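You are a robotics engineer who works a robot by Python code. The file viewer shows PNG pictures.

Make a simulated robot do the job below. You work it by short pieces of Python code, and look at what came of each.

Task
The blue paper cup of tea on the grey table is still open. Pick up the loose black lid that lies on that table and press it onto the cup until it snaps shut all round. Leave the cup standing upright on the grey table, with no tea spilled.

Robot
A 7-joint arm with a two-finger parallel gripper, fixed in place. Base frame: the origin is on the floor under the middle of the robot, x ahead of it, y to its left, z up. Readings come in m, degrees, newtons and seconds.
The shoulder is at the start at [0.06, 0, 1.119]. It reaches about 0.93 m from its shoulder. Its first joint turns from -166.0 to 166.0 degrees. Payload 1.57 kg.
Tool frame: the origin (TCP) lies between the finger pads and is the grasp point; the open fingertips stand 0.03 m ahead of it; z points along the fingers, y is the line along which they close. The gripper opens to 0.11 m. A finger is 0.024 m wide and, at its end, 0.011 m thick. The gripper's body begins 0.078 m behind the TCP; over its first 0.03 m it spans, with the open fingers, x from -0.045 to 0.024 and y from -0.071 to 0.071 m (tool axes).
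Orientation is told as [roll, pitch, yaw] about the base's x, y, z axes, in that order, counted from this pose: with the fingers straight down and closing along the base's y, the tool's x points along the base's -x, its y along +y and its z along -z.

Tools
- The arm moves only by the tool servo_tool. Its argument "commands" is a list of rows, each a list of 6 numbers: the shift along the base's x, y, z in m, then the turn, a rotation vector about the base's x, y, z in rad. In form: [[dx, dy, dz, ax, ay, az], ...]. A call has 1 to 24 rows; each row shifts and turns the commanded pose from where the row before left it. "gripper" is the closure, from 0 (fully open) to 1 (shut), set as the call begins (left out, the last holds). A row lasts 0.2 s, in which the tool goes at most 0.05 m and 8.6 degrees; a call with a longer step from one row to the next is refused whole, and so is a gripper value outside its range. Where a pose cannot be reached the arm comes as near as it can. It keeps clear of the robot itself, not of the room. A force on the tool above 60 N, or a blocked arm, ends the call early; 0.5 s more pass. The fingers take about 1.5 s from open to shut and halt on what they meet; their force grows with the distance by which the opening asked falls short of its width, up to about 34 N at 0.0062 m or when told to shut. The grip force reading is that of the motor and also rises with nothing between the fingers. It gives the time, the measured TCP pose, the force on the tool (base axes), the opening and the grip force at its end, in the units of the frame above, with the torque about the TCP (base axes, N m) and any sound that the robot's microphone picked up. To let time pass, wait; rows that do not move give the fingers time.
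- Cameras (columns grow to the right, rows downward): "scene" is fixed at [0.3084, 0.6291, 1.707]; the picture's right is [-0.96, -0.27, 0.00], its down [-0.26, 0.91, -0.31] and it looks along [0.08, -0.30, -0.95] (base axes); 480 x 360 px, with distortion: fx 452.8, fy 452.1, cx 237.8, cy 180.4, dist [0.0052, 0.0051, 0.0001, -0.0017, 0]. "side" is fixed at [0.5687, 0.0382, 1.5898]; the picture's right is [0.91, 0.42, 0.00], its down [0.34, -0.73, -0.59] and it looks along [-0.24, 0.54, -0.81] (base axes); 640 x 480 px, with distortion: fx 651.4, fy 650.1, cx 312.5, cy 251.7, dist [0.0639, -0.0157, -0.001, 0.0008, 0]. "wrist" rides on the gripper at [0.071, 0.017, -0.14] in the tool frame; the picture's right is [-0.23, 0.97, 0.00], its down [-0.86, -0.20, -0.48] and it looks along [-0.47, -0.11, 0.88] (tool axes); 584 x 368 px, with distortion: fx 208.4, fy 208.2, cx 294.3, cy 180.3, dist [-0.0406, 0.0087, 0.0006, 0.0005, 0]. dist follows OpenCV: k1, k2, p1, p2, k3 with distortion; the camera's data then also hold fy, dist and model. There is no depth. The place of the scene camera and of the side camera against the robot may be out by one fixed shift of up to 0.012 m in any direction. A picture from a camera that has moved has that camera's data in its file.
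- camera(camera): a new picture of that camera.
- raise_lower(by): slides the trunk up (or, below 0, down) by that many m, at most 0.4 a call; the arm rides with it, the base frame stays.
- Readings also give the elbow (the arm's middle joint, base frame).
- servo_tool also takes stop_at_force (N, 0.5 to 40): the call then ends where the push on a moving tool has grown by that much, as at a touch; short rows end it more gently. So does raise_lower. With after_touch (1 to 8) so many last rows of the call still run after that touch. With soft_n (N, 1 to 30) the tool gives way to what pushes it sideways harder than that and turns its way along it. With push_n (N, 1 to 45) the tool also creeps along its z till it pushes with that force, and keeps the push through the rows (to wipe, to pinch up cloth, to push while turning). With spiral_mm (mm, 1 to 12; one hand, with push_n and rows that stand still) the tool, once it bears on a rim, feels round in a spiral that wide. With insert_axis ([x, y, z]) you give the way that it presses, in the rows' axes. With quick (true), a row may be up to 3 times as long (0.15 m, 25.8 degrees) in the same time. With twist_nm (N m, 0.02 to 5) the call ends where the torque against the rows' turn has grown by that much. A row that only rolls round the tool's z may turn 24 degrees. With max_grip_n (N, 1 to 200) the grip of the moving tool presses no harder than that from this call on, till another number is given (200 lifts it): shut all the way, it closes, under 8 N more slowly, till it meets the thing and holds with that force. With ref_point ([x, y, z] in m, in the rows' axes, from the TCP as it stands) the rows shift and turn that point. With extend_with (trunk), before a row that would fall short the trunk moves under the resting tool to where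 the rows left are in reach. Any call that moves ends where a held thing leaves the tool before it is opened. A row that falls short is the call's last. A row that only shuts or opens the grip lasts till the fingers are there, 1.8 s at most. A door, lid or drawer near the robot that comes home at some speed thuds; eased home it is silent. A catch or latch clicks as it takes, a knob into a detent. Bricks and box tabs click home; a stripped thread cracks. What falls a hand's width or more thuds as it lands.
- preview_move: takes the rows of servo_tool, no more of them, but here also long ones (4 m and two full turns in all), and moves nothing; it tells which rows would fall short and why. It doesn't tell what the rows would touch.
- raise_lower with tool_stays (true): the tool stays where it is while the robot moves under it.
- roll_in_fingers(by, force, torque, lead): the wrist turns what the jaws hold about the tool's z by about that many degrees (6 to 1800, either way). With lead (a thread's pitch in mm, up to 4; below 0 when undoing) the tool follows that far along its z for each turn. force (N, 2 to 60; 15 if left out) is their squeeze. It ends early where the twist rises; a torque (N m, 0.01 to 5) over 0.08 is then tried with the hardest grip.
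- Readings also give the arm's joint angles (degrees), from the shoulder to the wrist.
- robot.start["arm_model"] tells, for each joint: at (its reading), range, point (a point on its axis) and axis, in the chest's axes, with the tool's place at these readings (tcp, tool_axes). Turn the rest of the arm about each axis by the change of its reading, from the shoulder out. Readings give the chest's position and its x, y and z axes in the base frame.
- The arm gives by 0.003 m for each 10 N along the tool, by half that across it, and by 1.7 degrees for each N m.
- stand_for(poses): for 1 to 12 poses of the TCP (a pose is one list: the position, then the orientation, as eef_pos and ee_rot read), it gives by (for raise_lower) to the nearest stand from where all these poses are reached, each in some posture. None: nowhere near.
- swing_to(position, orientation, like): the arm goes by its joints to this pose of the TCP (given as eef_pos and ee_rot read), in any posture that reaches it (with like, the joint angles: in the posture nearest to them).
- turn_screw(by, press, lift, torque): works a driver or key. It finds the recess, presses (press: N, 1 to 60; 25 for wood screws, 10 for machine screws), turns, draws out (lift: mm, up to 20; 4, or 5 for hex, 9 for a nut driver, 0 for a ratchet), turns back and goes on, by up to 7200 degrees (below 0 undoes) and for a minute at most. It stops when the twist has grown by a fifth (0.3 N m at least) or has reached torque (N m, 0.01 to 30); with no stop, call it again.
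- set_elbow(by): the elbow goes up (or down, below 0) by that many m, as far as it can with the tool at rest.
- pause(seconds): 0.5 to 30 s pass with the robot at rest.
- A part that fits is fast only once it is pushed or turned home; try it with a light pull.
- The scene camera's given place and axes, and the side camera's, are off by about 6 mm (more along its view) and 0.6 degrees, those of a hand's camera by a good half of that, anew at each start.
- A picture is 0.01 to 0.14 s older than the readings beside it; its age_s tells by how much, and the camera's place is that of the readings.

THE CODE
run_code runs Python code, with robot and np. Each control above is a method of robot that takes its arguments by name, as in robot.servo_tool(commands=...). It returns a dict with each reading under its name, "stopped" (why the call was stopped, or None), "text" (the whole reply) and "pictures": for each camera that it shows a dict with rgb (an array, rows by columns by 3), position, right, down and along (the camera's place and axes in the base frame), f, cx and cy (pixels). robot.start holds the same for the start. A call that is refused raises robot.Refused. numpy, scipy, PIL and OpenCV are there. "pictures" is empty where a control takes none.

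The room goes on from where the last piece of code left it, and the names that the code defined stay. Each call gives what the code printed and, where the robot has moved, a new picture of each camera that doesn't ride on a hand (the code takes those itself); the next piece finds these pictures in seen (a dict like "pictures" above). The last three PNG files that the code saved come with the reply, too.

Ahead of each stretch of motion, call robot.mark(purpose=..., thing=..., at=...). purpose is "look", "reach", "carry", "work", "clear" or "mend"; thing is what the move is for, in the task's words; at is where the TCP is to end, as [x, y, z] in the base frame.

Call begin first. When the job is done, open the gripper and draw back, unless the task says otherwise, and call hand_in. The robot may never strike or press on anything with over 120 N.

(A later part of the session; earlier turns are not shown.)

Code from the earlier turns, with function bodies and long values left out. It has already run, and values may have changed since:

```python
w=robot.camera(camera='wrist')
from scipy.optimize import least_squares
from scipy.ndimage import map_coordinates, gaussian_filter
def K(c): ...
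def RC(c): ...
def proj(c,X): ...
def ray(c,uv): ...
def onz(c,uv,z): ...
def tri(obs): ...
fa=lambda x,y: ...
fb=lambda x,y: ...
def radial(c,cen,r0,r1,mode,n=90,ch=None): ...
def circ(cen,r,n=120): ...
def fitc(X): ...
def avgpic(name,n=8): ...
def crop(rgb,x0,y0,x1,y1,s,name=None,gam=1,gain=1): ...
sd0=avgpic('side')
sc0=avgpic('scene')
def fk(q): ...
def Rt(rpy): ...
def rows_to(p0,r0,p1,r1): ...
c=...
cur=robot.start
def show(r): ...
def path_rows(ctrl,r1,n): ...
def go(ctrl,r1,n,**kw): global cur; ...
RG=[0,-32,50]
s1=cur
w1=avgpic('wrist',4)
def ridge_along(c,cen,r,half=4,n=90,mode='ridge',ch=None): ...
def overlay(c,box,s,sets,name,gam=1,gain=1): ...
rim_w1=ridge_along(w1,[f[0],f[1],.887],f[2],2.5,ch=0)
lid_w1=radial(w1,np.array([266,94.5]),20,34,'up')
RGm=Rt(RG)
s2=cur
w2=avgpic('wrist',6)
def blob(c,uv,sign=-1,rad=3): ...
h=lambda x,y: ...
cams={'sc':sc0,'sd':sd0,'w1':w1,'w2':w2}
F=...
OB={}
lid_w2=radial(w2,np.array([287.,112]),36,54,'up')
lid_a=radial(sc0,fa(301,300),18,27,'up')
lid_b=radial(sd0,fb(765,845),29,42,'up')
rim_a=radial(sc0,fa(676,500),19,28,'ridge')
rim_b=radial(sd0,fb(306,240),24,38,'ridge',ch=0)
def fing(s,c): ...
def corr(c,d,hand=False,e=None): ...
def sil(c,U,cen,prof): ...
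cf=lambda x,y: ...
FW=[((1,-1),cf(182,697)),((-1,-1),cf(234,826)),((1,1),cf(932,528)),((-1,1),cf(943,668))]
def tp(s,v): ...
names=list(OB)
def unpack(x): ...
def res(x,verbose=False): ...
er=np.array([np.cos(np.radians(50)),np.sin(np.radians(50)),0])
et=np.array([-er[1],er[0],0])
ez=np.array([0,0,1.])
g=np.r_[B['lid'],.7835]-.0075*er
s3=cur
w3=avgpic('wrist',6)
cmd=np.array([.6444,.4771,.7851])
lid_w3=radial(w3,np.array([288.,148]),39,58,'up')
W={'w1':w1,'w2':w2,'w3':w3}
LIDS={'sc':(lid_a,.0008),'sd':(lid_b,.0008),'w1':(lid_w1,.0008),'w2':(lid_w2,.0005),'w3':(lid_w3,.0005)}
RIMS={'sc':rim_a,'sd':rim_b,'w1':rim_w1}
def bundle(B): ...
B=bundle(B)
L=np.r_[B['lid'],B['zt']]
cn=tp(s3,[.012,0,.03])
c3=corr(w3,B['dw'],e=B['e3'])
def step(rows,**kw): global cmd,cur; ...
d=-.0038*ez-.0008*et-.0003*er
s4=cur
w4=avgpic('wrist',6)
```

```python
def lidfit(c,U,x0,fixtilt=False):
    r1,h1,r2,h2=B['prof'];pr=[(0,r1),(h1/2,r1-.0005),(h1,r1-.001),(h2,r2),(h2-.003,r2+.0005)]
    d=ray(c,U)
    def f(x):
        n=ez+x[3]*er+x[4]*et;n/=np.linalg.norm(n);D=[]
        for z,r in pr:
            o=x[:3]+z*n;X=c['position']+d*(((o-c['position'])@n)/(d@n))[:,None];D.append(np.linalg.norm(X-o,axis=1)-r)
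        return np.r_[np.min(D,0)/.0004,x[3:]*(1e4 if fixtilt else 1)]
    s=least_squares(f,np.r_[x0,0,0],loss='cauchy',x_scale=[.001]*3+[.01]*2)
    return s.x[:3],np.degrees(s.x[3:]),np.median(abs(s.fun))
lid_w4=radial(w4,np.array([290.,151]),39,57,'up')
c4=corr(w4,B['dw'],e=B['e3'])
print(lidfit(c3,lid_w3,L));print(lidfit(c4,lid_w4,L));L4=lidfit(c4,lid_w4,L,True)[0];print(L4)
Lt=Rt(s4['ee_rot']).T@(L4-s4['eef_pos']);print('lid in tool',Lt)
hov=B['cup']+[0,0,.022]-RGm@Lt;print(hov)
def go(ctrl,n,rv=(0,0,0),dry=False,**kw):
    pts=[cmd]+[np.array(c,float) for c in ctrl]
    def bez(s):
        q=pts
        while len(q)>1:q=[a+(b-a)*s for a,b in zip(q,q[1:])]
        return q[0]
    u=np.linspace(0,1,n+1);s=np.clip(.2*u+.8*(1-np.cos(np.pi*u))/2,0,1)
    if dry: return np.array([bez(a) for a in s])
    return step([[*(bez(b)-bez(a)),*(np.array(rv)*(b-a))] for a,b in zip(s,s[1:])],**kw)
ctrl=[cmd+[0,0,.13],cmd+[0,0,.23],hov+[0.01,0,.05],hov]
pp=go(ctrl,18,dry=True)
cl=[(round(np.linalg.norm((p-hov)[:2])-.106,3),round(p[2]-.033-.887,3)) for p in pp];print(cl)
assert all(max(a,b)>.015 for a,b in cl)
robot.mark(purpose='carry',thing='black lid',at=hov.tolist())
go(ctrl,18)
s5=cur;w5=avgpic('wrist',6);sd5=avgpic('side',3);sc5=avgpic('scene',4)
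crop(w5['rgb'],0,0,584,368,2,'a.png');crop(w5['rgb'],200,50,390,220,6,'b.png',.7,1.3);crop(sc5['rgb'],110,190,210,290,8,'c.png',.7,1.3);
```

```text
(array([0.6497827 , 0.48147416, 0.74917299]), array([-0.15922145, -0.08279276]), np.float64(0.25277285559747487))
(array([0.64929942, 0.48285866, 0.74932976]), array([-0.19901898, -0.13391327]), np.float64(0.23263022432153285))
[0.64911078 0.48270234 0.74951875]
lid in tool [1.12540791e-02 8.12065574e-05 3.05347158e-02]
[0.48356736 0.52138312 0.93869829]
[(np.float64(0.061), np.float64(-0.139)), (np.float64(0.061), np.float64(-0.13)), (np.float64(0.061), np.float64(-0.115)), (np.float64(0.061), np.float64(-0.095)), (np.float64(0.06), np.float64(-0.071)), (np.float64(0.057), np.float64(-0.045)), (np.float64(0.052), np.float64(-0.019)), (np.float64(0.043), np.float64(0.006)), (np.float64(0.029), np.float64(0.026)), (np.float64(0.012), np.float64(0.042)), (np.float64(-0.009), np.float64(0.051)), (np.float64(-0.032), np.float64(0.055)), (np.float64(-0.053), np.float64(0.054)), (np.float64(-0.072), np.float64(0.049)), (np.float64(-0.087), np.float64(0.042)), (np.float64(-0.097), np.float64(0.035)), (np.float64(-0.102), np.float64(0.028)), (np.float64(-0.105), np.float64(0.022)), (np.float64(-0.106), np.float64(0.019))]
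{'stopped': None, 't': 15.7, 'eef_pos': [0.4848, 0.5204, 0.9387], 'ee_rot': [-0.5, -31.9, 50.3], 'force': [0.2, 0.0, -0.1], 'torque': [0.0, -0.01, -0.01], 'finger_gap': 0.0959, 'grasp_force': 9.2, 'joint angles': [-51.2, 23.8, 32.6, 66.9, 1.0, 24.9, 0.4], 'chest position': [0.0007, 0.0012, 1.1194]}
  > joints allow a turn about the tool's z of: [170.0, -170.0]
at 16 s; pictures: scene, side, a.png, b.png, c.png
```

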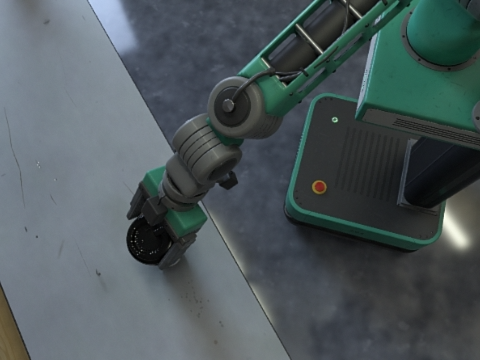

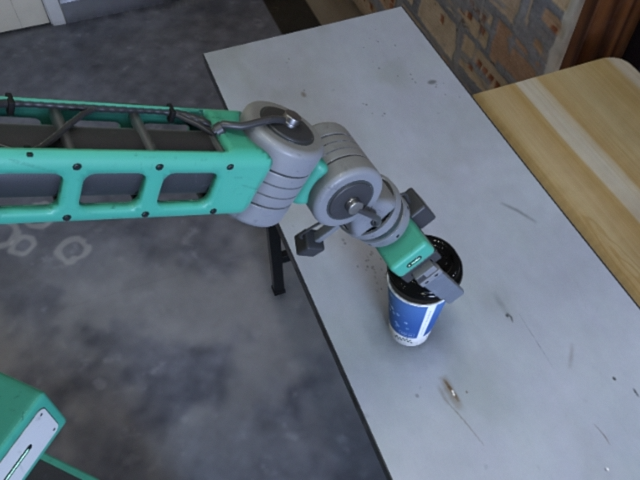

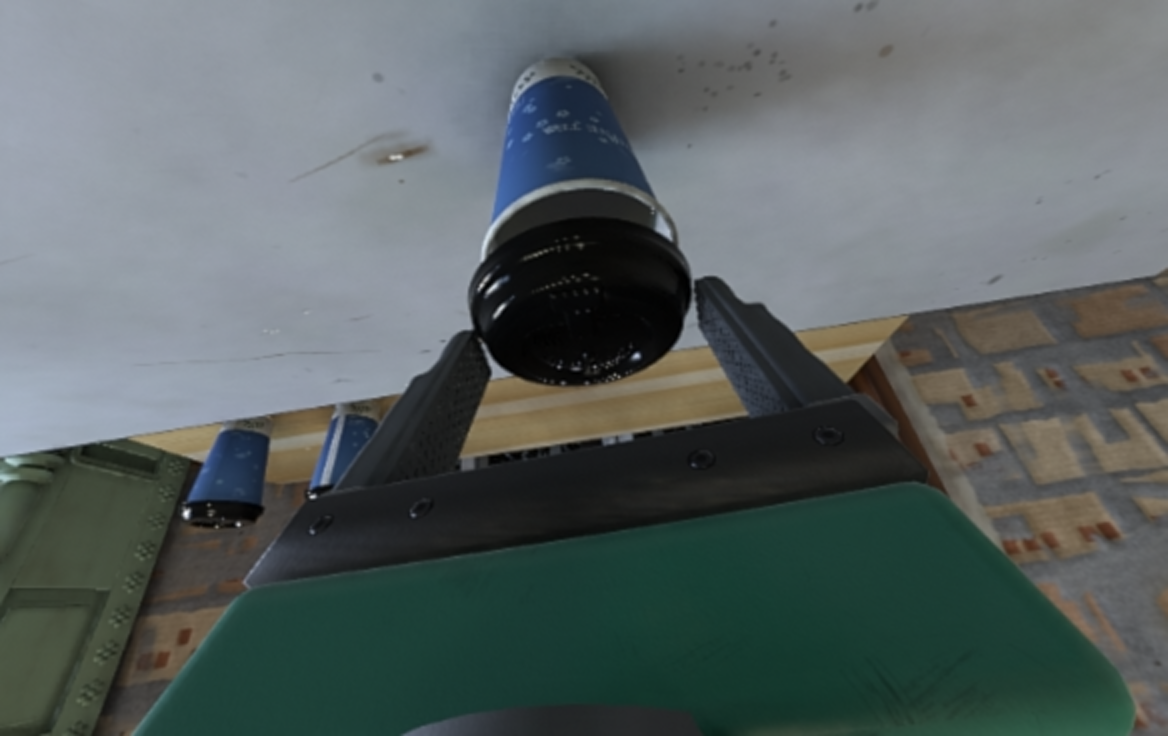

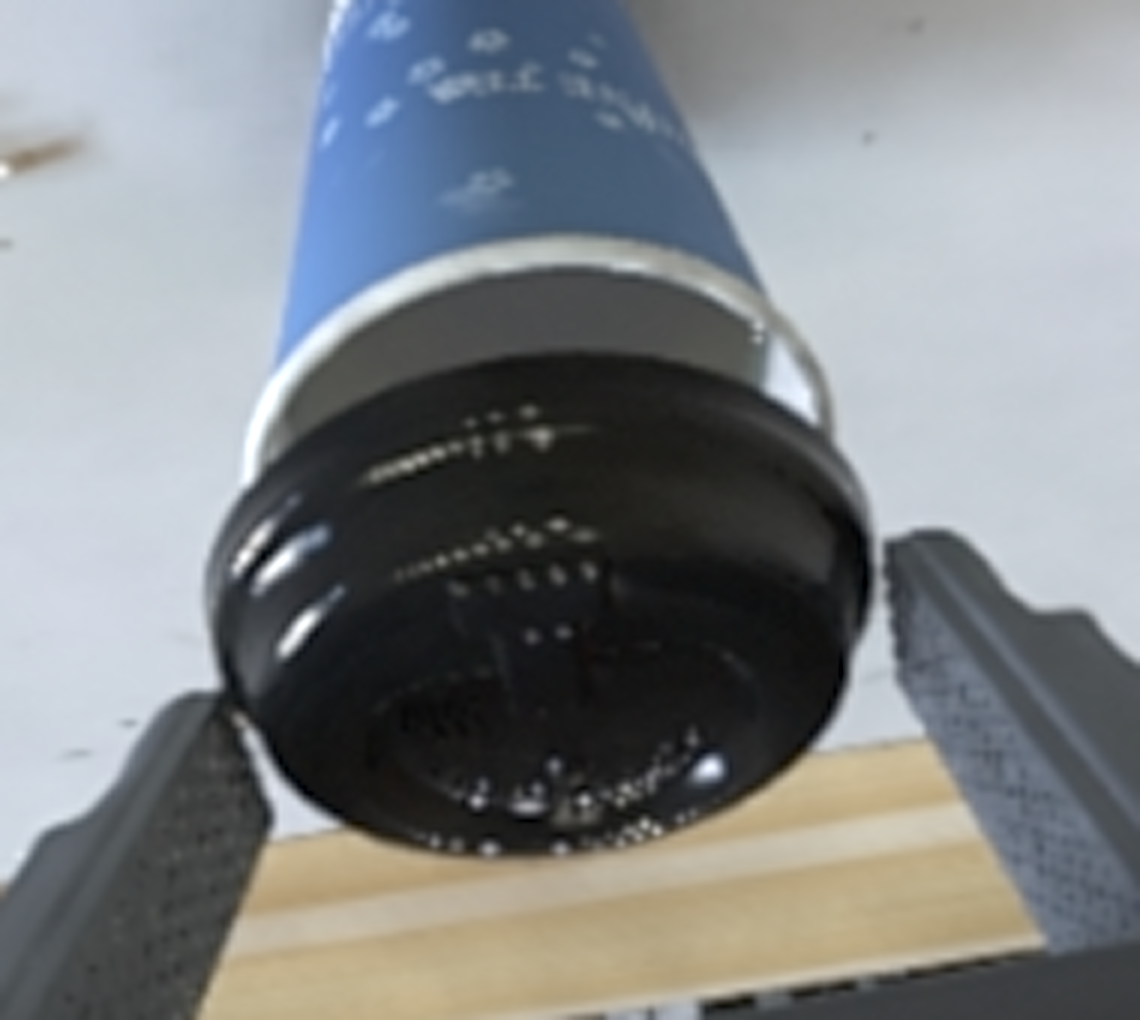

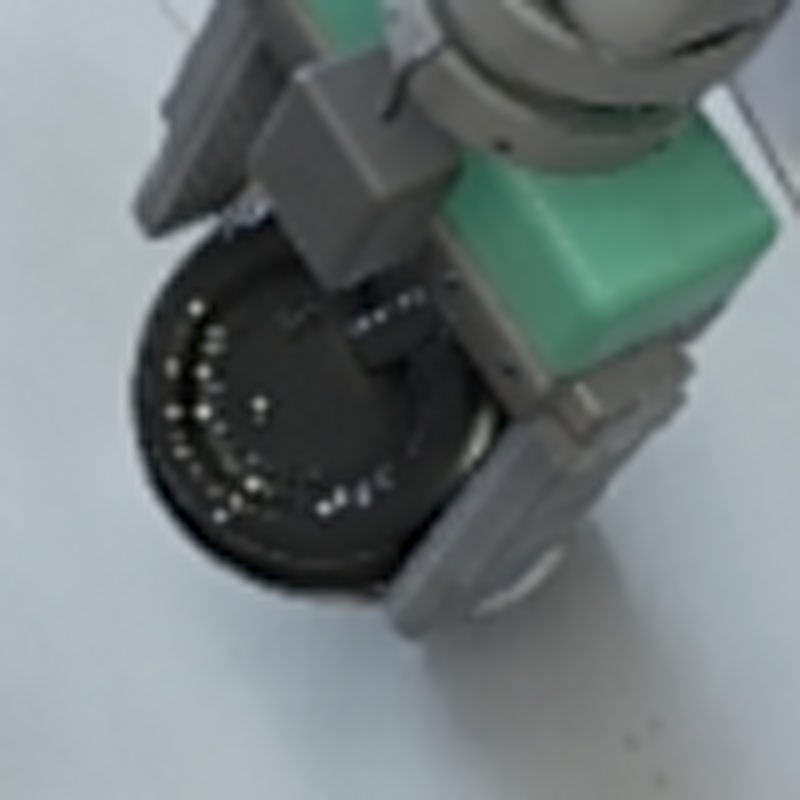

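```python
c5=corr(w5,B['dw'])
def rim_mid(c,cen,r,a0,a1,n=60):
    g=c['rgb'][...,0].astype(float)
    t=np.radians(np.linspace(a0,a1,n));X=lambda t:cen+r*(-np.cos(t)[:,None]*er+np.sin(t)[:,None]*et)
    U=proj(c,X(t));T=proj(c,X(t+.01))-U;N=np.c_[T[:,1],-T[:,0]];N/=np.linalg.norm(N,axis=1)[:,None]
    out=[];wd=[]
    for u,d in zip(U,N):
        s=np.arange(-5.5,5.5,.1);p=u+s[:,None]*d
        v=np.gradient(gaussian_filter(map_coordinates(g,[p[:,1],p[:,0]],order=1),4))
        i,j=np.argmax(v[:60]),50+np.argmin(v[50:]);out.append((p[i]+p[j])/2);wd.append(s[j]-s[i])
    return np.array(out),np.array(wd)
rim_w5,wd=rim_mid(c5,B['cup'],B['rc'],-78,44);print(np.round(wd,1))
rim_w5=np.r_[rim_w5,[cf(790,333)]*3,[cf(812,372)]*3,[cf(825,415)]*3]
for n,uv in dict(dot=h(401,181),stain=h(396,157),spot=h(378,77),mark=h(442,341)).items():
    i=names.index(n);u=proj(c5,[*B['pts'][i],B['zt']])[0];print(n,u,uv)
for n in('dot','stain','spot','far'):
    i=names.index(n);u=proj(c5,[*B['pts'][i],B['zt']])[0];OB[n]['w5']=blob(w5,u,F[n][0]);print(n,OB[n]['w5']-u)
W['w5']=w5;RIMS['w5']=rim_w5
B=bundle(B)
c5=corr(w5,B['dw'],e=B['e5'])
lid_w5=radial(w5,np.array([290.,151]),39,57,'up')
L5,t5,e=lidfit(c5,lid_w5,tp(s5,Lt));print(L5,t5,e)
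dd=B['cup']-L5;print('cup-lid',dd@er,dd@et,dd[2])
cs=corr(sc5,B['dsc']);cd=corr(sd5,B['dsd'])
def lidsets(c,L):return [(proj(c,circ(L,B['prof'][0])),(255,0,0)),(proj(c,circ(L+ez*B['prof'][3],B['prof'][2])),(0,200,255))]
overlay(w5,(200,50,390,220),6,lidsets(c5,L5)+[(rim_w5,(255,0,255)),(proj(c5,circ(B['cup'],B['rc'])),(0,160,0))],'a.png',.8)
overlay(sc5,(110,190,210,290),8,lidsets(cs,L5),'b.png',.7)
overlay(sd5,(370,220,480,330),8,lidsets(cd,L5),'c.png',.7)
```

```text
[ 2.5  4.  -0.9  3.8  3.3  2.3  2.4  2.4  2.2  2.1  2.3  2.6  2.3  2.4
  3.   3.4  3.3  3.3  2.7  3.   3.2  3.4  3.9  4.1  3.9  3.9  4.1  4.4
  4.4  4.4  4.4  4.3  4.3  4.4  4.5  4.3  4.3  4.8  4.3  4.6  4.4  4.7
  4.9  4.5  4.3  4.6  4.8  4.7  4.4  4.4  5.1  5.1  4.5  5.   4.5  5.1
  4.6  5.1  4.7  4.6]
dot [199.21734708  89.69622425] (200.25, 90.25)
stain [196.54020655  77.7000273 ] (197.75, 78.25)
spot [187.04012144  37.23972715] (188.75, 38.25)
mark [274.99251179 134.76579129] (220.75, 170.25)
dot [1.08613872 0.56954894]
stain [1.27252882 0.44993755]
spot [1.49243455 1.09429416]
far [5.77379688 1.66050547]
{'prior': 0.44, 'e': 0.53, 'pts': 0.42, 'rim': 0.19, 'lid': 0.26, 'fw': 0.53, 'fs': 0.39}
dw [-0.0005 -0.0025 -0.0002 -0.0041 -0.0048 -0.0064] +- [0.0005 0.0007 0.0009 0.0027 0.0025 0.0022]
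dsc [ 0.0053  0.0035 -0.004   0.0013 -0.0006 -0.0032] +- [0.0025 0.0034 0.0027 0.004  0.0027 0.0039]
dsd [-0.004  -0.001   0.0001 -0.0041  0.0086 -0.0058] +- [0.0036 0.003  0.0015 0.0035 0.0041 0.0015]
zt 0.749 +- 0.0012
cup [0.4877 0.5264 0.8854] +- [0.0006 0.0008 0.0011]
rc 0.0434 +- 0.0001
lid [0.6498 0.4818] +- [0.001  0.0007]
prof [0.0474 0.006  0.0399 0.019 ] +- [0.0002 0.0006 0.0003 0.0004]
fw 0.0112 +- 0.0003
e1 [ 0.0005 -0.0003  0.0007  0.0001 -0.002   0.0004] +- [0.0006 0.0004 0.0006 0.0013 0.0019 0.0013]
e2 [-0.0007  0.0001  0.0001  0.0009  0.0002  0.0009] +- [0.0006 0.0004 0.0004 0.0016 0.0014 0.0015]
fz 0.0298 +- 0.0007
e3 [-0.0009  0.     -0.0004  0.0001  0.0009  0.0006] +- [0.0007 0.0004 0.0005 0.0014 0.0017 0.0014]
e5 [ 0.0001 -0.0001 -0.0001 -0.0017  0.0007 -0.003 ] +- [0.0004 0.0004 0.0004 0.0021 0.0015 0.0031]
[0.49088253 0.52644984 0.90512302] [-0.35650044 -0.42384902] 0.3896282170197732
cup-lid -0.002101851771241065 0.0024554986203160585 -0.019714758631258045
at 16 s; pictures: a.png, b.png, c.png
```

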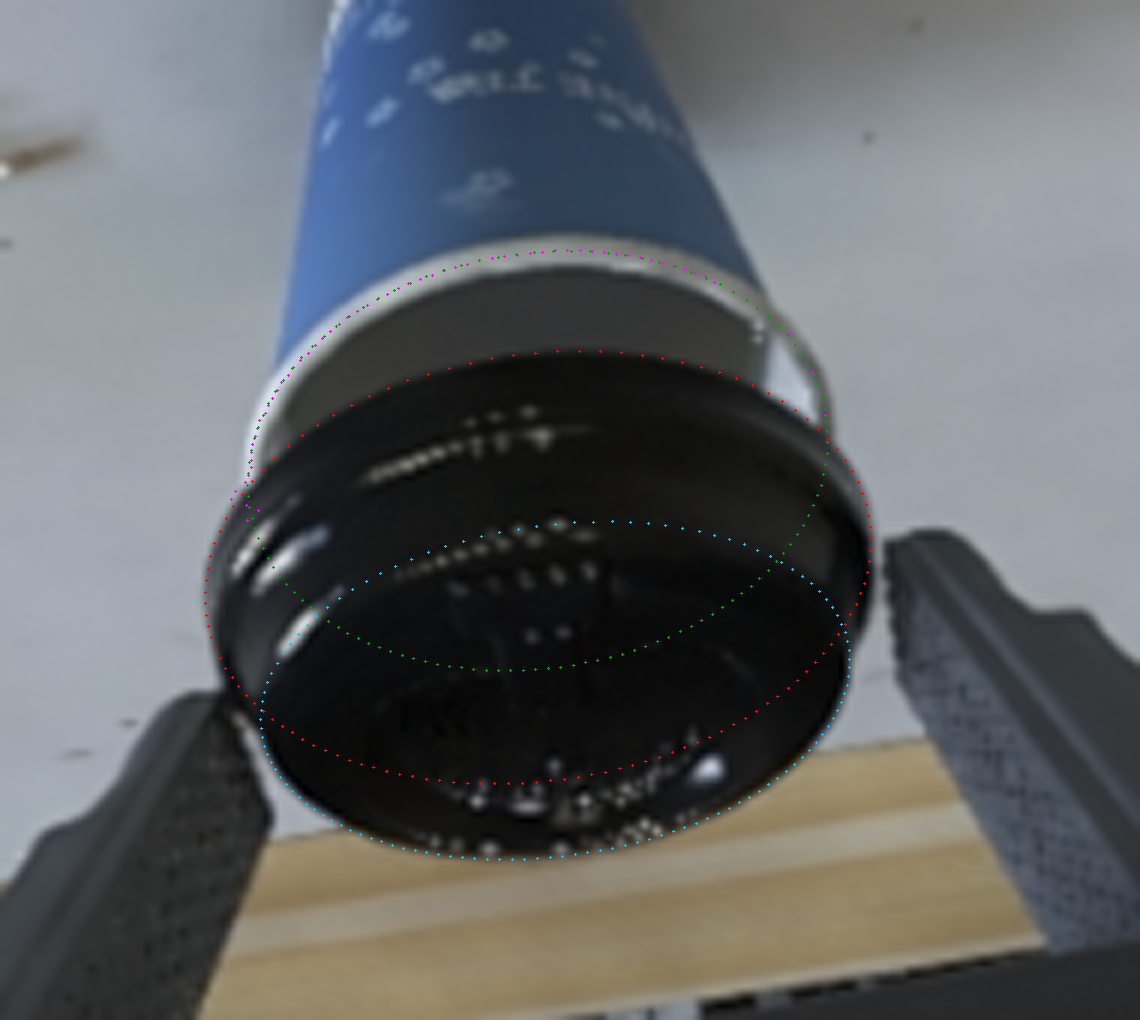

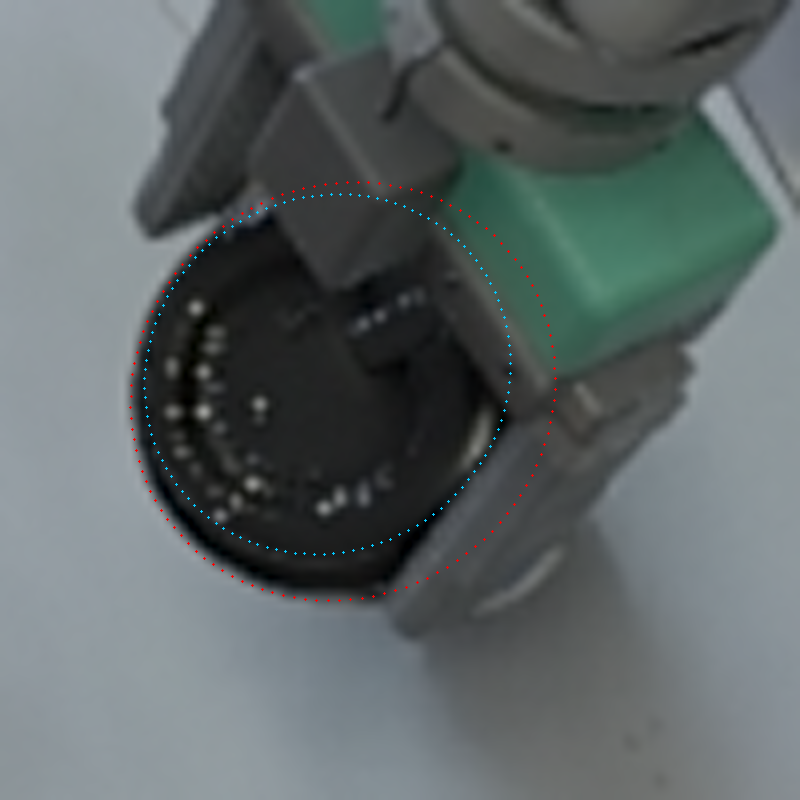

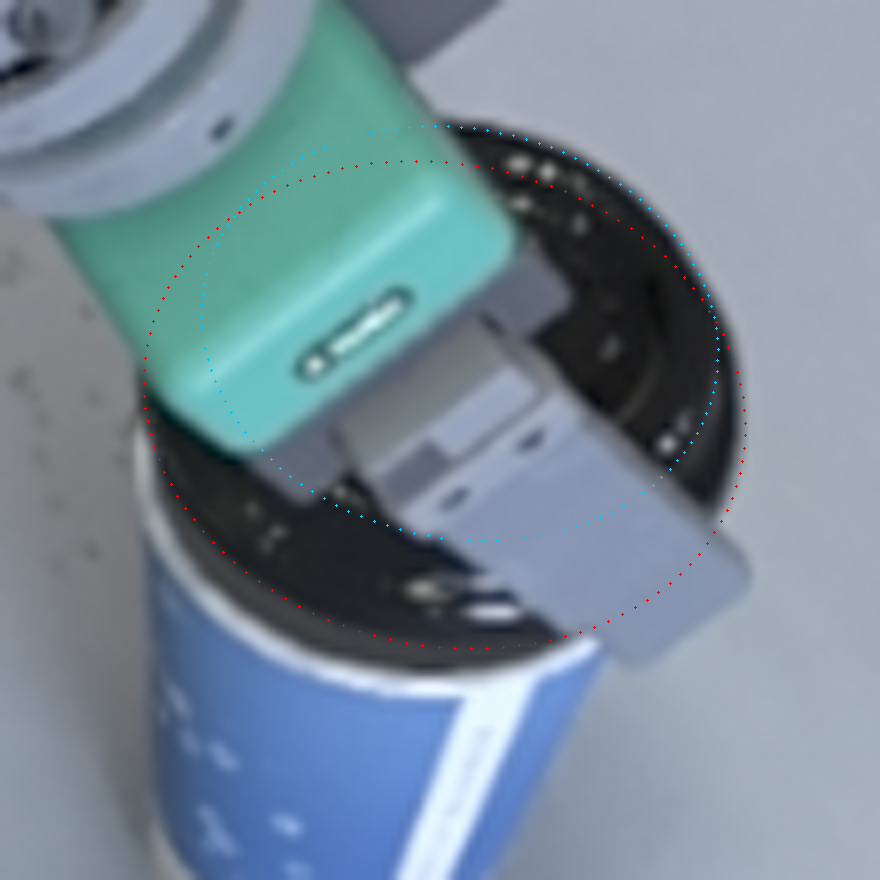

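```python
from scipy.spatial import ConvexHull
def lid_edges(c,L,half=2.5,mincon=35):
    r1,h1,r2,h2=B['prof']
    U=np.vstack([proj(c,circ(L+ez*z,r,180)) for z,r in[(0,r1),(h1,r1-.001),(h2,r2)]])
    U=U[ConvexHull(U).vertices][::2];T=np.roll(U,-1,0)-np.roll(U,1,0);N=np.c_[T[:,1],-T[:,0]];N/=np.linalg.norm(N,axis=1)[:,None]
    if np.mean(np.sum((U-U.mean(0))*N,1))<0:N=-N
    g=c['rgb'].astype(float).mean(2);out=[]
    for u,d in zip(U,N):
        s=np.arange(-half,half,.05);p=u+s[:,None]*d
        v=map_coordinates(g,[p[:,1],p[:,0]],order=3)
        i=np.argmax(np.gradient(gaussian_filter(v,8)))
        if v[-1]-v[0]>mincon and v[0]<45 and 8<i<len(s)-8: out.append(p[i])
    return np.array(out)
def lidfit_multi(obs,x0,tiltw=1):
    r1,h1,r2,h2=B['prof'];pr=[(0,r1),(h1/2,r1-.0005),(h1,r1-.001),(h2,r2),(h2-.003,r2+.0005)]
    ds=[(c['position'],ray(c,U)) for c,U in obs]
    def f(x):
        n=ez+x[3]*er+x[4]*et;n/=np.linalg.norm(n);R=[]
        for p,d in ds:
            D=[]
            for z,r in pr:
                o=x[:3]+z*n;X=p+d*(((o-p)@n)/(d@n))[:,None];D.append(np.linalg.norm(X-o,axis=1)-r)
            R.append(np.min(D,0)/.0004)
        return np.r_[np.concatenate(R),x[3:]*tiltw]
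    s=least_squares(f,np.r_[x0,0,0],loss='cauchy',x_scale=[.001]*3+[.01]*2)
    dd=B['cup']-s.x[:3]
    print('lid',np.round(s.x[:3],4),'tilt',np.round(np.degrees(s.x[3:]),2),'cup-lid mm (r,t,z)',np.round([dd@er*1e3,dd@et*1e3,dd[2]*1e3],2),'res',round(np.median(abs(s.fun)),2))
    return s.x[:3]
ew,es,ed=lid_edges(c5,L5),lid_edges(cs,L5,mincon=60),lid_edges(cd,L5,mincon=70);print(len(ew),len(es),len(ed))
lidfit_multi([(c5,lid_w4)],L5);lidfit_multi([(c5,lid_w4)],L5,1e4);lidfit_multi([(c5,ew)],L5,1e4);lidfit_multi([(cs,es),(cd,ed)],L5,1e4)
L5=lidfit_multi([(c5,lid_w4),(cs,es),(cd,ed)],L5)
print(cmd,cur['eef_pos'])
```

```text
60 37 34
lid [0.491  0.5267 0.9051] tilt [-0.17 -0.1 ] cup-lid mm (r,t,z) [ -2.35   2.39 -19.65] res 0.26
lid [0.4908 0.5265 0.9052] tilt [-0. -0.] cup-lid mm (r,t,z) [ -2.15   2.35 -19.81] res 0.26
lid [0.4907 0.5264 0.9053] tilt [-0. -0.] cup-lid mm (r,t,z) [ -1.92   2.33 -19.9 ] res 0.28
lid [0.49   0.5261 0.9068] tilt [-0. -0.] cup-lid mm (r,t,z) [ -1.21   2.   -21.42] res 0.25
lid [0.4904 0.5261 0.9057] tilt [ 0.29 -0.25] cup-lid mm (r,t,z) [ -1.51   2.26 -20.28] res 0.49
[0.48356736 0.52138312 0.93869829] [0.4848, 0.5204, 0.9387]
at 16 s; pictures: none, as the robot has not moved
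```

```python
d=-.0015*er+.0022*et-.016*ez
robot.mark(purpose='carry',thing='black lid',at=(np.array(cur['eef_pos'])+d).tolist())
go([cmd+d+.008*ez,cmd+d],6,stop_at_force=4)
def look(tag=''):
    global w,sdd,scc
    w=avgpic('wrist',5);sdd=avgpic('side',4);scc=avgpic('scene',4)
    c=corr(w,B['dw'],e=B['e5']);cs=corr(scc,B['dsc']);cd=corr(sdd,B['dsd'])
    return c,cs,cd
s6=cur;c6,cs,cd=look()
Lt=Rt(s5['ee_rot']).T@(L5-s5['eef_pos'])
L6=tp(s6,Lt);dd=B['cup']-L6;print('by readings',dd@er,dd@et,dd[2])
for n in('dot','stain','spot'):
    i=names.index(n);u=proj(c6,[*B['pts'][i],B['zt']])[0];print(n,blob(c6,u,F[n][0])-u)
ew,es,ed=lid_edges(c6,L6),lid_edges(cs,L6,mincon=60),lid_edges(cd,L6,mincon=70)
lidfit_multi([(c6,lid_w4)],L6,1e4);lidfit_multi([(cs,es),(cd,ed)],L6,1e4);L6=lidfit_multi([(c6,lid_w4),(cs,es),(cd,ed)],L6)
overlay(c6,(200,50,390,220),6,[(proj(c6,circ(B['cup'],B['rc'])),(0,160,0))],'a.png',.8)
overlay(cd,(370,220,480,330),8,[(ed,(255,0,0))],'c.png',.7)
```

```text
{'stopped': None, 't': 17.3, 'eef_pos': [0.4801, 0.522, 0.9232], 'ee_rot': [-0.5, -31.8, 50.3], 'force': [-0.6, -0.4, 0.1], 'torque': [-0.01, -0.02, 0.02], 'finger_gap': 0.0959, 'grasp_force': 10.5, 'joint angles': [-51.6, 24.8, 33.4, 67.0, 1.2, 23.0, 0.7], 'chest position': [0.0006, 0.0012, 1.1194]}
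  > joints allow a turn about the tool's z of: [170.0, -170.0]
by readings 0.0003398963527994705 -0.0023673026112172027 -0.004770201198425084
dot [-0.34712338 -1.04066443]
stain [-0.25620885 -1.2204379 ]
spot [-0.27438552 -0.93750367]
lid [0.4861 0.5267 0.8888] tilt [-0. -0.] cup-lid mm (r,t,z) [ 0.76 -1.42 -3.35] res 0.29
lid [0.4855 0.5269 0.8905] tilt [-0. -0.] cup-lid mm (r,t,z) [ 1.03 -1.91 -5.06] res 0.31
lid [0.486  0.5268 0.8888] tilt [ 0.02 -0.1 ] cup-lid mm (r,t,z) [ 0.79 -1.52 -3.41] res 0.47
at 17 s; pictures: scene, side, a.png, c.png
```

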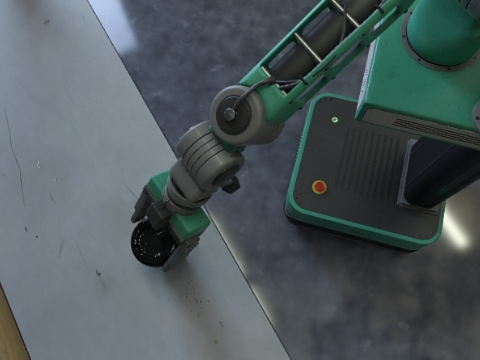

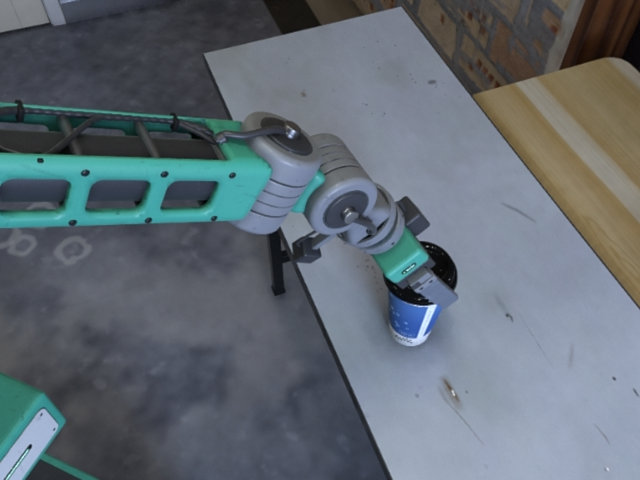

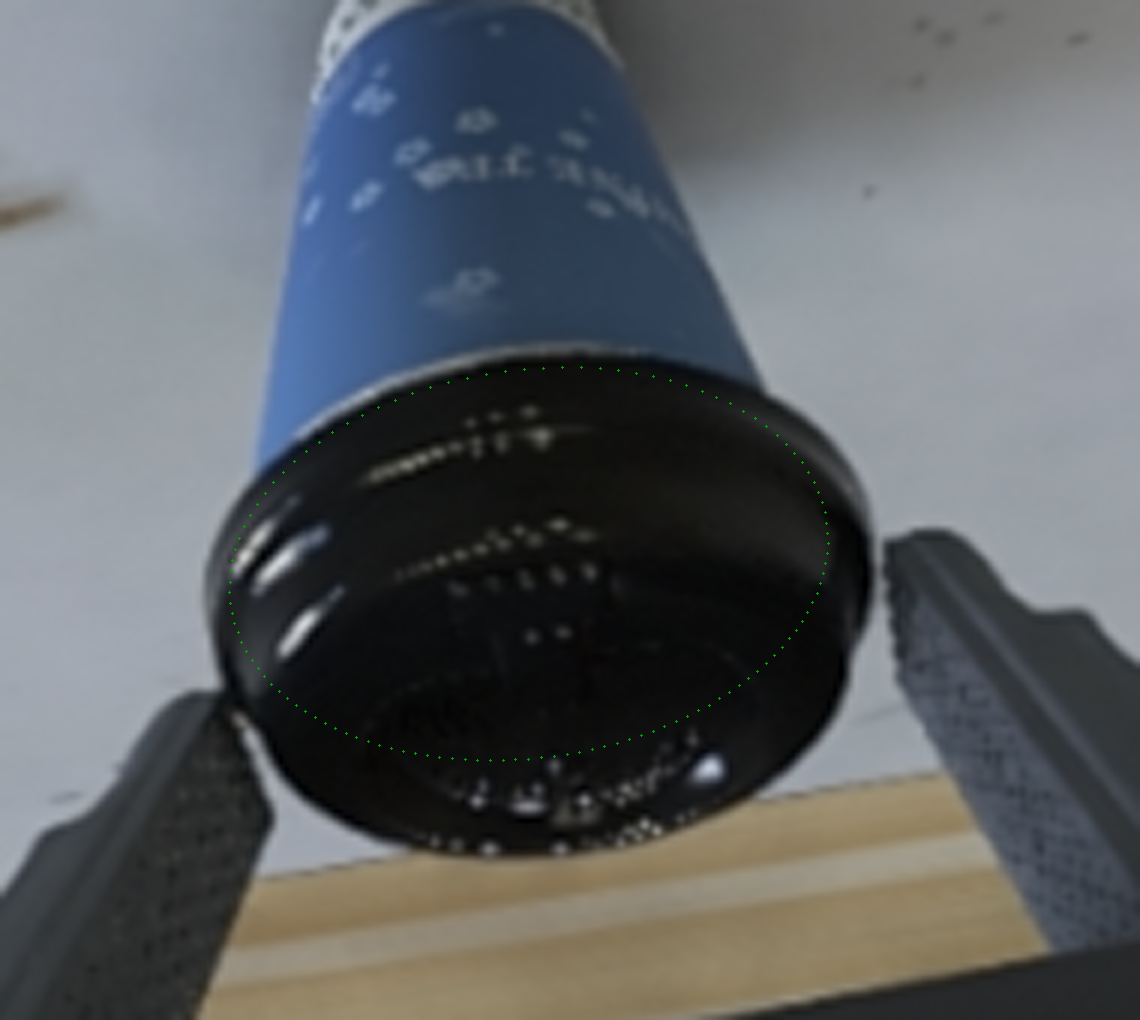

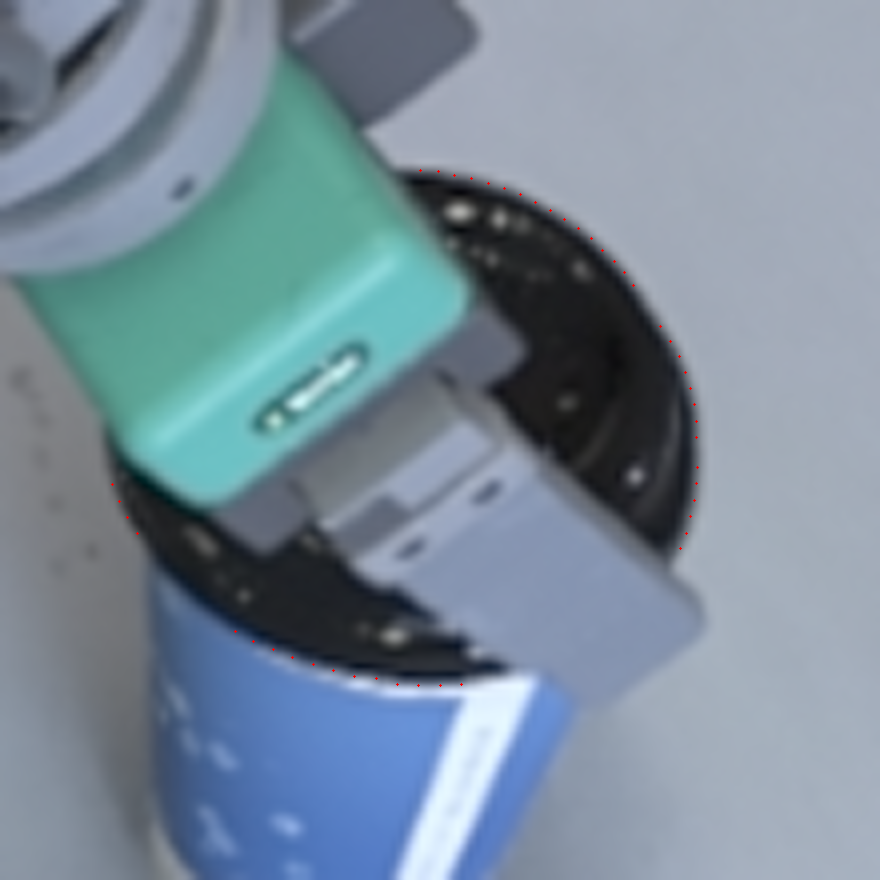

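```python
lat=.0006*er-.0012*et
robot.mark(purpose='carry',thing='black lid',at=(cmd+lat-.007*ez).tolist())
step([lat/2-.0004*ez]*2+[-.0005*ez]*13,stop_at_force=3)
def check():
    global c,cs,cd,Lx
    c,cs,cd=look()
    Lx=tp(cur,Lt);dd=B['cup']-Lx;print('by readings',np.round(np.array([dd@er,dd@et,dd[2]])*1e3,2))
    ew,es,ed=lid_edges(c,Lx,4),lid_edges(cs,Lx,mincon=60),lid_edges(cd,Lx,mincon=60)
    lidfit_multi([(c,ew)],Lx);lidfit_multi([(cs,es),(cd,ed)],Lx,1e4)
    overlay(c,(200,20,390,220),5,[],'a.png',.8)
    overlay(cd,(370,220,480,360),7,[],'c.png',.7)
s7=cur;check();c7,cd7,cs7=c,cd,cs
```

```text
{'stopped': None, 't': 20.7, 'eef_pos': [0.4831, 0.5214, 0.917], 'ee_rot': [-0.5, -31.8, 50.3], 'force': [-0.9, -0.1, -0.8], 'torque': [0.01, 0.01, 0.01], 'finger_gap': 0.0959, 'grasp_force': 9.6, 'joint angles': [-51.5, 25.6, 33.5, 66.7, 1.1, 22.4, 0.6], 'chest position': [0.0008, 0.0013, 1.1194]}
  > joints allow a turn about the tool's z of: [170.0, -170.0]
by readings [-1.13  0.32  1.43]
lid [0.4897 0.5269 0.8817] tilt [-0.11 -0.09] cup-lid mm (r,t,z) [-1.64  1.27  3.76] res 0.24
lid [0.4873 0.5264 0.8835] tilt [-0. -0.] cup-lid mm (r,t,z) [ 0.22 -0.25  1.9 ] res 0.32
at 21 s; pictures: scene, side, a.png, c.png
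```

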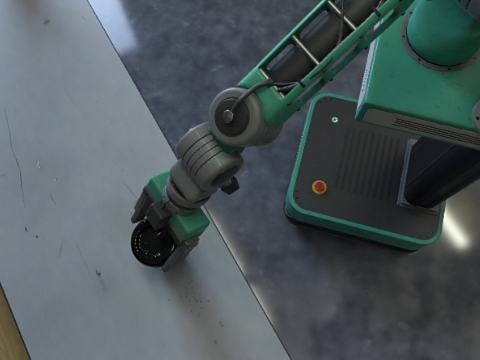

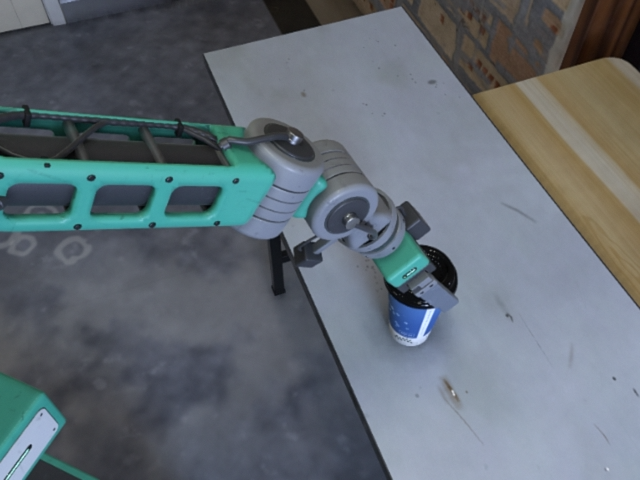

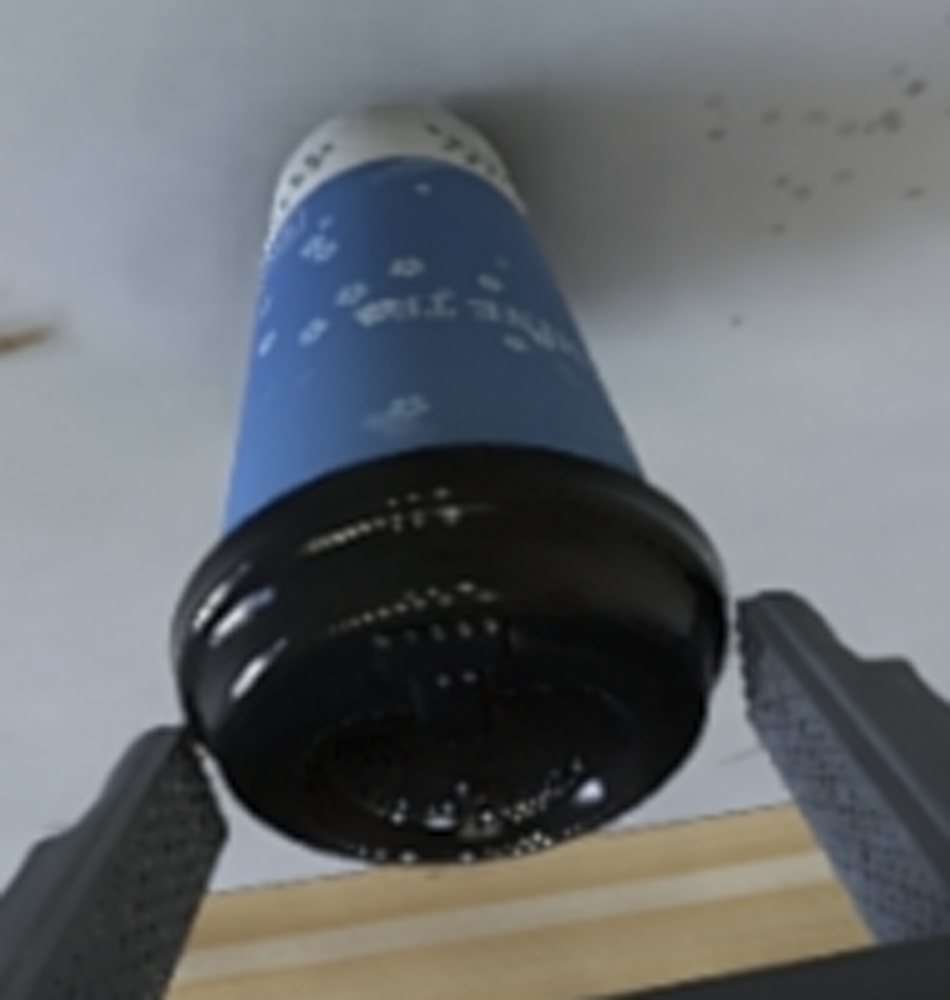

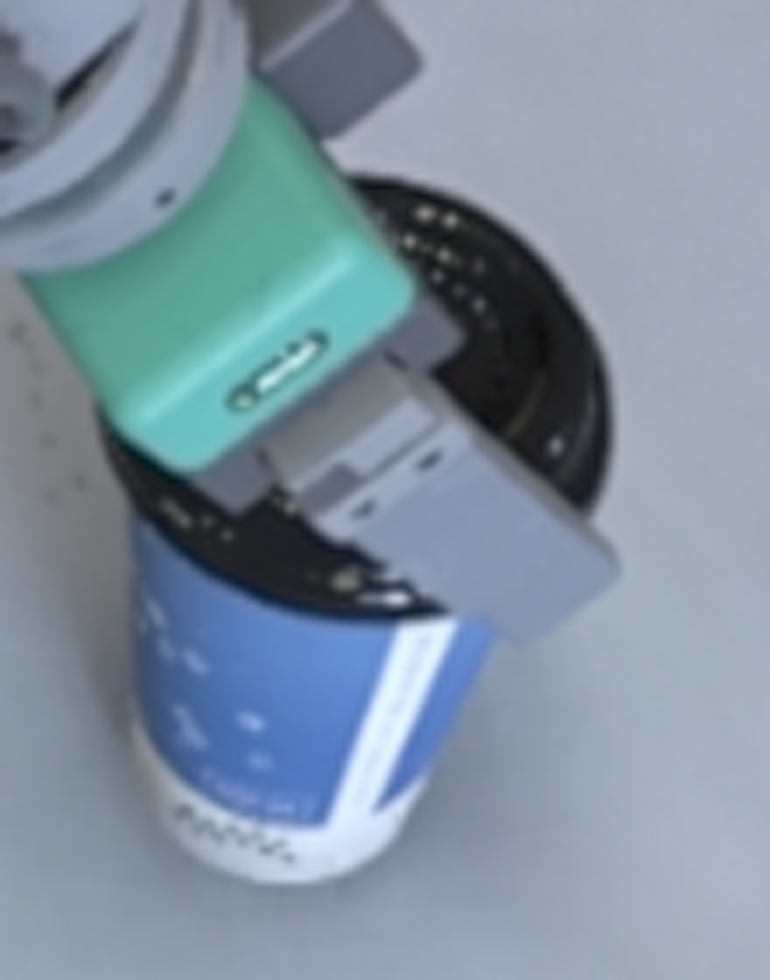

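```python
robot.mark(purpose='work',thing='black lid',at=(cmd-.005*ez).tolist())
step([-.0004*ez]*20,stop_at_force=16)
print(cur['text'])
s8=cur;check();c8,cd8,cs8=c,cd,cs
```

```text
{'stopped': None, 't': 24.9, 'eef_pos': [0.4827, 0.5215, 0.9144], 'ee_rot': [-0.4, -32.4, 50.3], 'force': [-1.9, -1.9, 8.9], 'torque': [-0.03, -0.02, 0.03], 'finger_gap': 0.0959, 'grasp_force': 10.1, 'joint angles': [-51.5, 25.7, 33.7, 66.7, 1.1, 21.6, 0.6], 'chest position': [0.0003, 0.0007, 1.1195]}
  > joints allow a turn about the tool's z of: [170.0, -170.0]
t: 24.9
eef_pos: [0.4827, 0.5215, 0.9144]
ee_rot: [-0.4, -32.4, 50.3]
force: [-1.9, -1.9, 8.9]
torque: [-0.03, -0.02, 0.03]
finger_gap: 0.0959
grasp_force: 10.1
joint angles: [-51.5, 25.7, 33.7, 66.7, 1.1, 21.6, 0.6]
elbow: [0.2002, 0.1726, 1.309]
joints allow a turn about the tool's z of: [170.0, -170.0]
trunk travel left (down, up): [-0.526, 0.064]
chest position: [0.0003, 0.0007, 1.1195]
chest axes: [[1.0, 0.0, 0.0004], [0.0, 1.0, 0.0004], [-0.0004, -0.0004, 1.0]]
by readings [-1.29 -0.11  3.95]
lid [0.4882 0.5271 0.8807] tilt [-0.04 -0.23] cup-lid mm (r,t,z) [-0.87 -0.02  4.73] res 0.22
lid [0.4876 0.5268 0.8815] tilt [-0. -0.] cup-lid mm (r,t,z) [-0.24 -0.23  3.87] res 0.32
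at 25 s; pictures: scene, side, a.png, c.png
```

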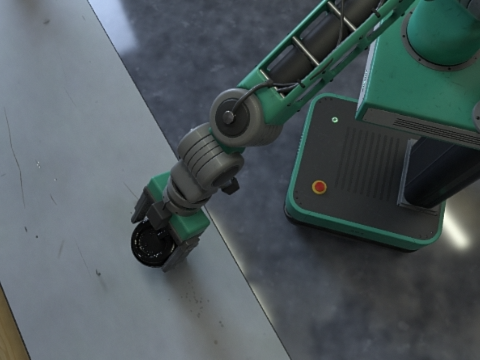

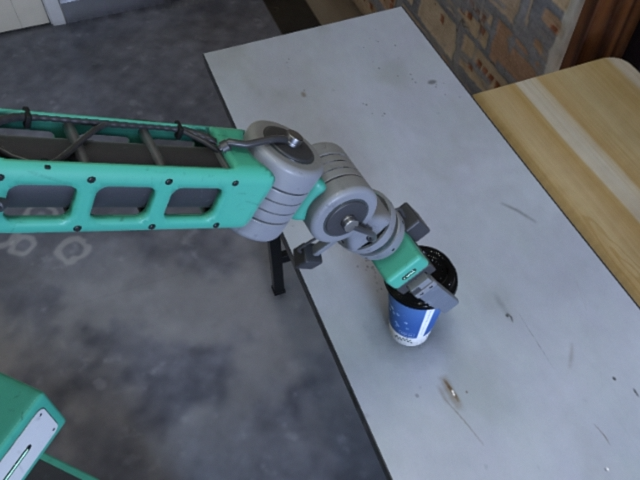

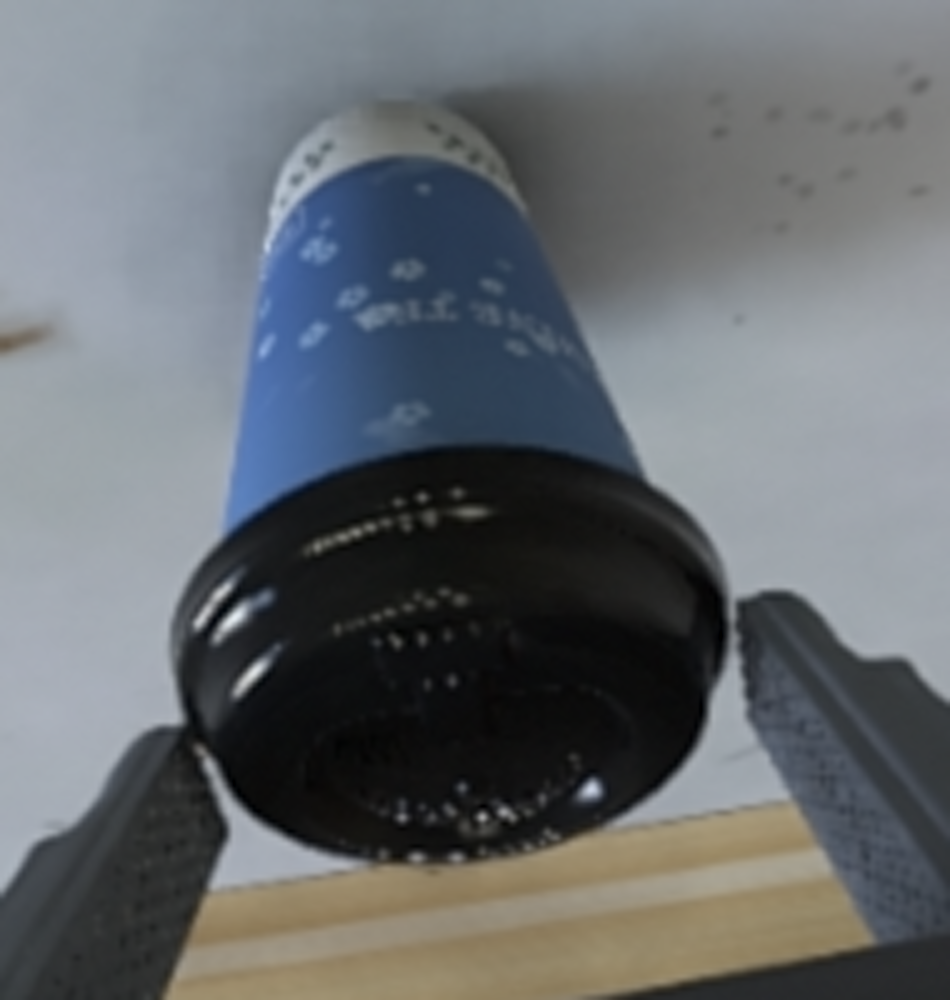

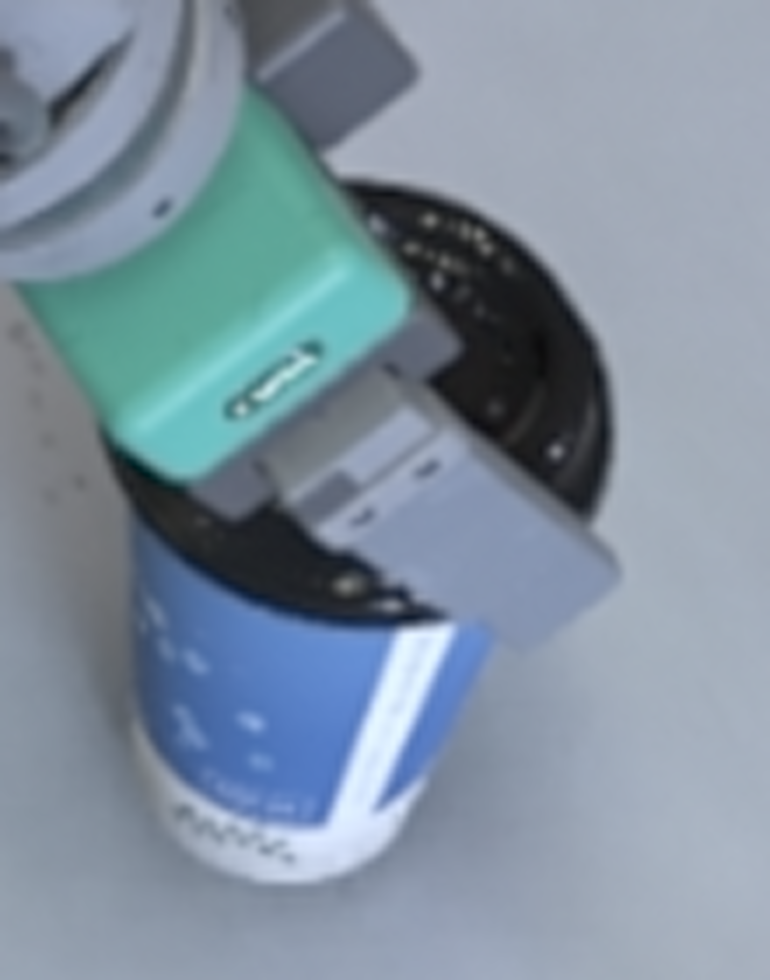

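```python
def mf():
    f=np.array(cur.get('mean force',cur['force']));return np.array([f@er,f@et,f[2]])
d=-.0022*er-.002*ez
step([d/5]*5+[[0,0,0]]*3,stop_at_force=10)
print(mf(),cmd)
check()
```

```text
{'stopped': None, 't': 26.7, 'eef_pos': [0.4824, 0.5213, 0.9143], 'ee_rot': [-0.6, -32.7, 50.3], 'force': [0.6, -1.0, 11.5], 'torque': [0.04, -0.09, 0.01], 'finger_gap': 0.0959, 'grasp_force': 9.5, 'joint angles': [-51.5, 25.5, 33.9, 67.0, 1.2, 21.0, 0.6], 'chest position': [0.0002, 0.0007, 1.1195]}
  > mean force: [0.53, -0.05, 11.35]
  > joints allow a turn about the tool's z of: [170.0, -170.0]
[ 0.30237521 -0.43814294 11.35      ] [0.48080867 0.51965117 0.90539829]
by readings [-1.12 -0.1   4.  ]
lid [0.4876 0.5263 0.8797] tilt [-0.09 -0.26] cup-lid mm (r,t,z) [ 0.11 -0.01  5.71] res 0.24
lid [0.4875 0.5268 0.8815] tilt [-0. -0.] cup-lid mm (r,t,z) [-0.18 -0.35  3.91] res 0.36
at 27 s; pictures: scene, side, a.png, c.png
```

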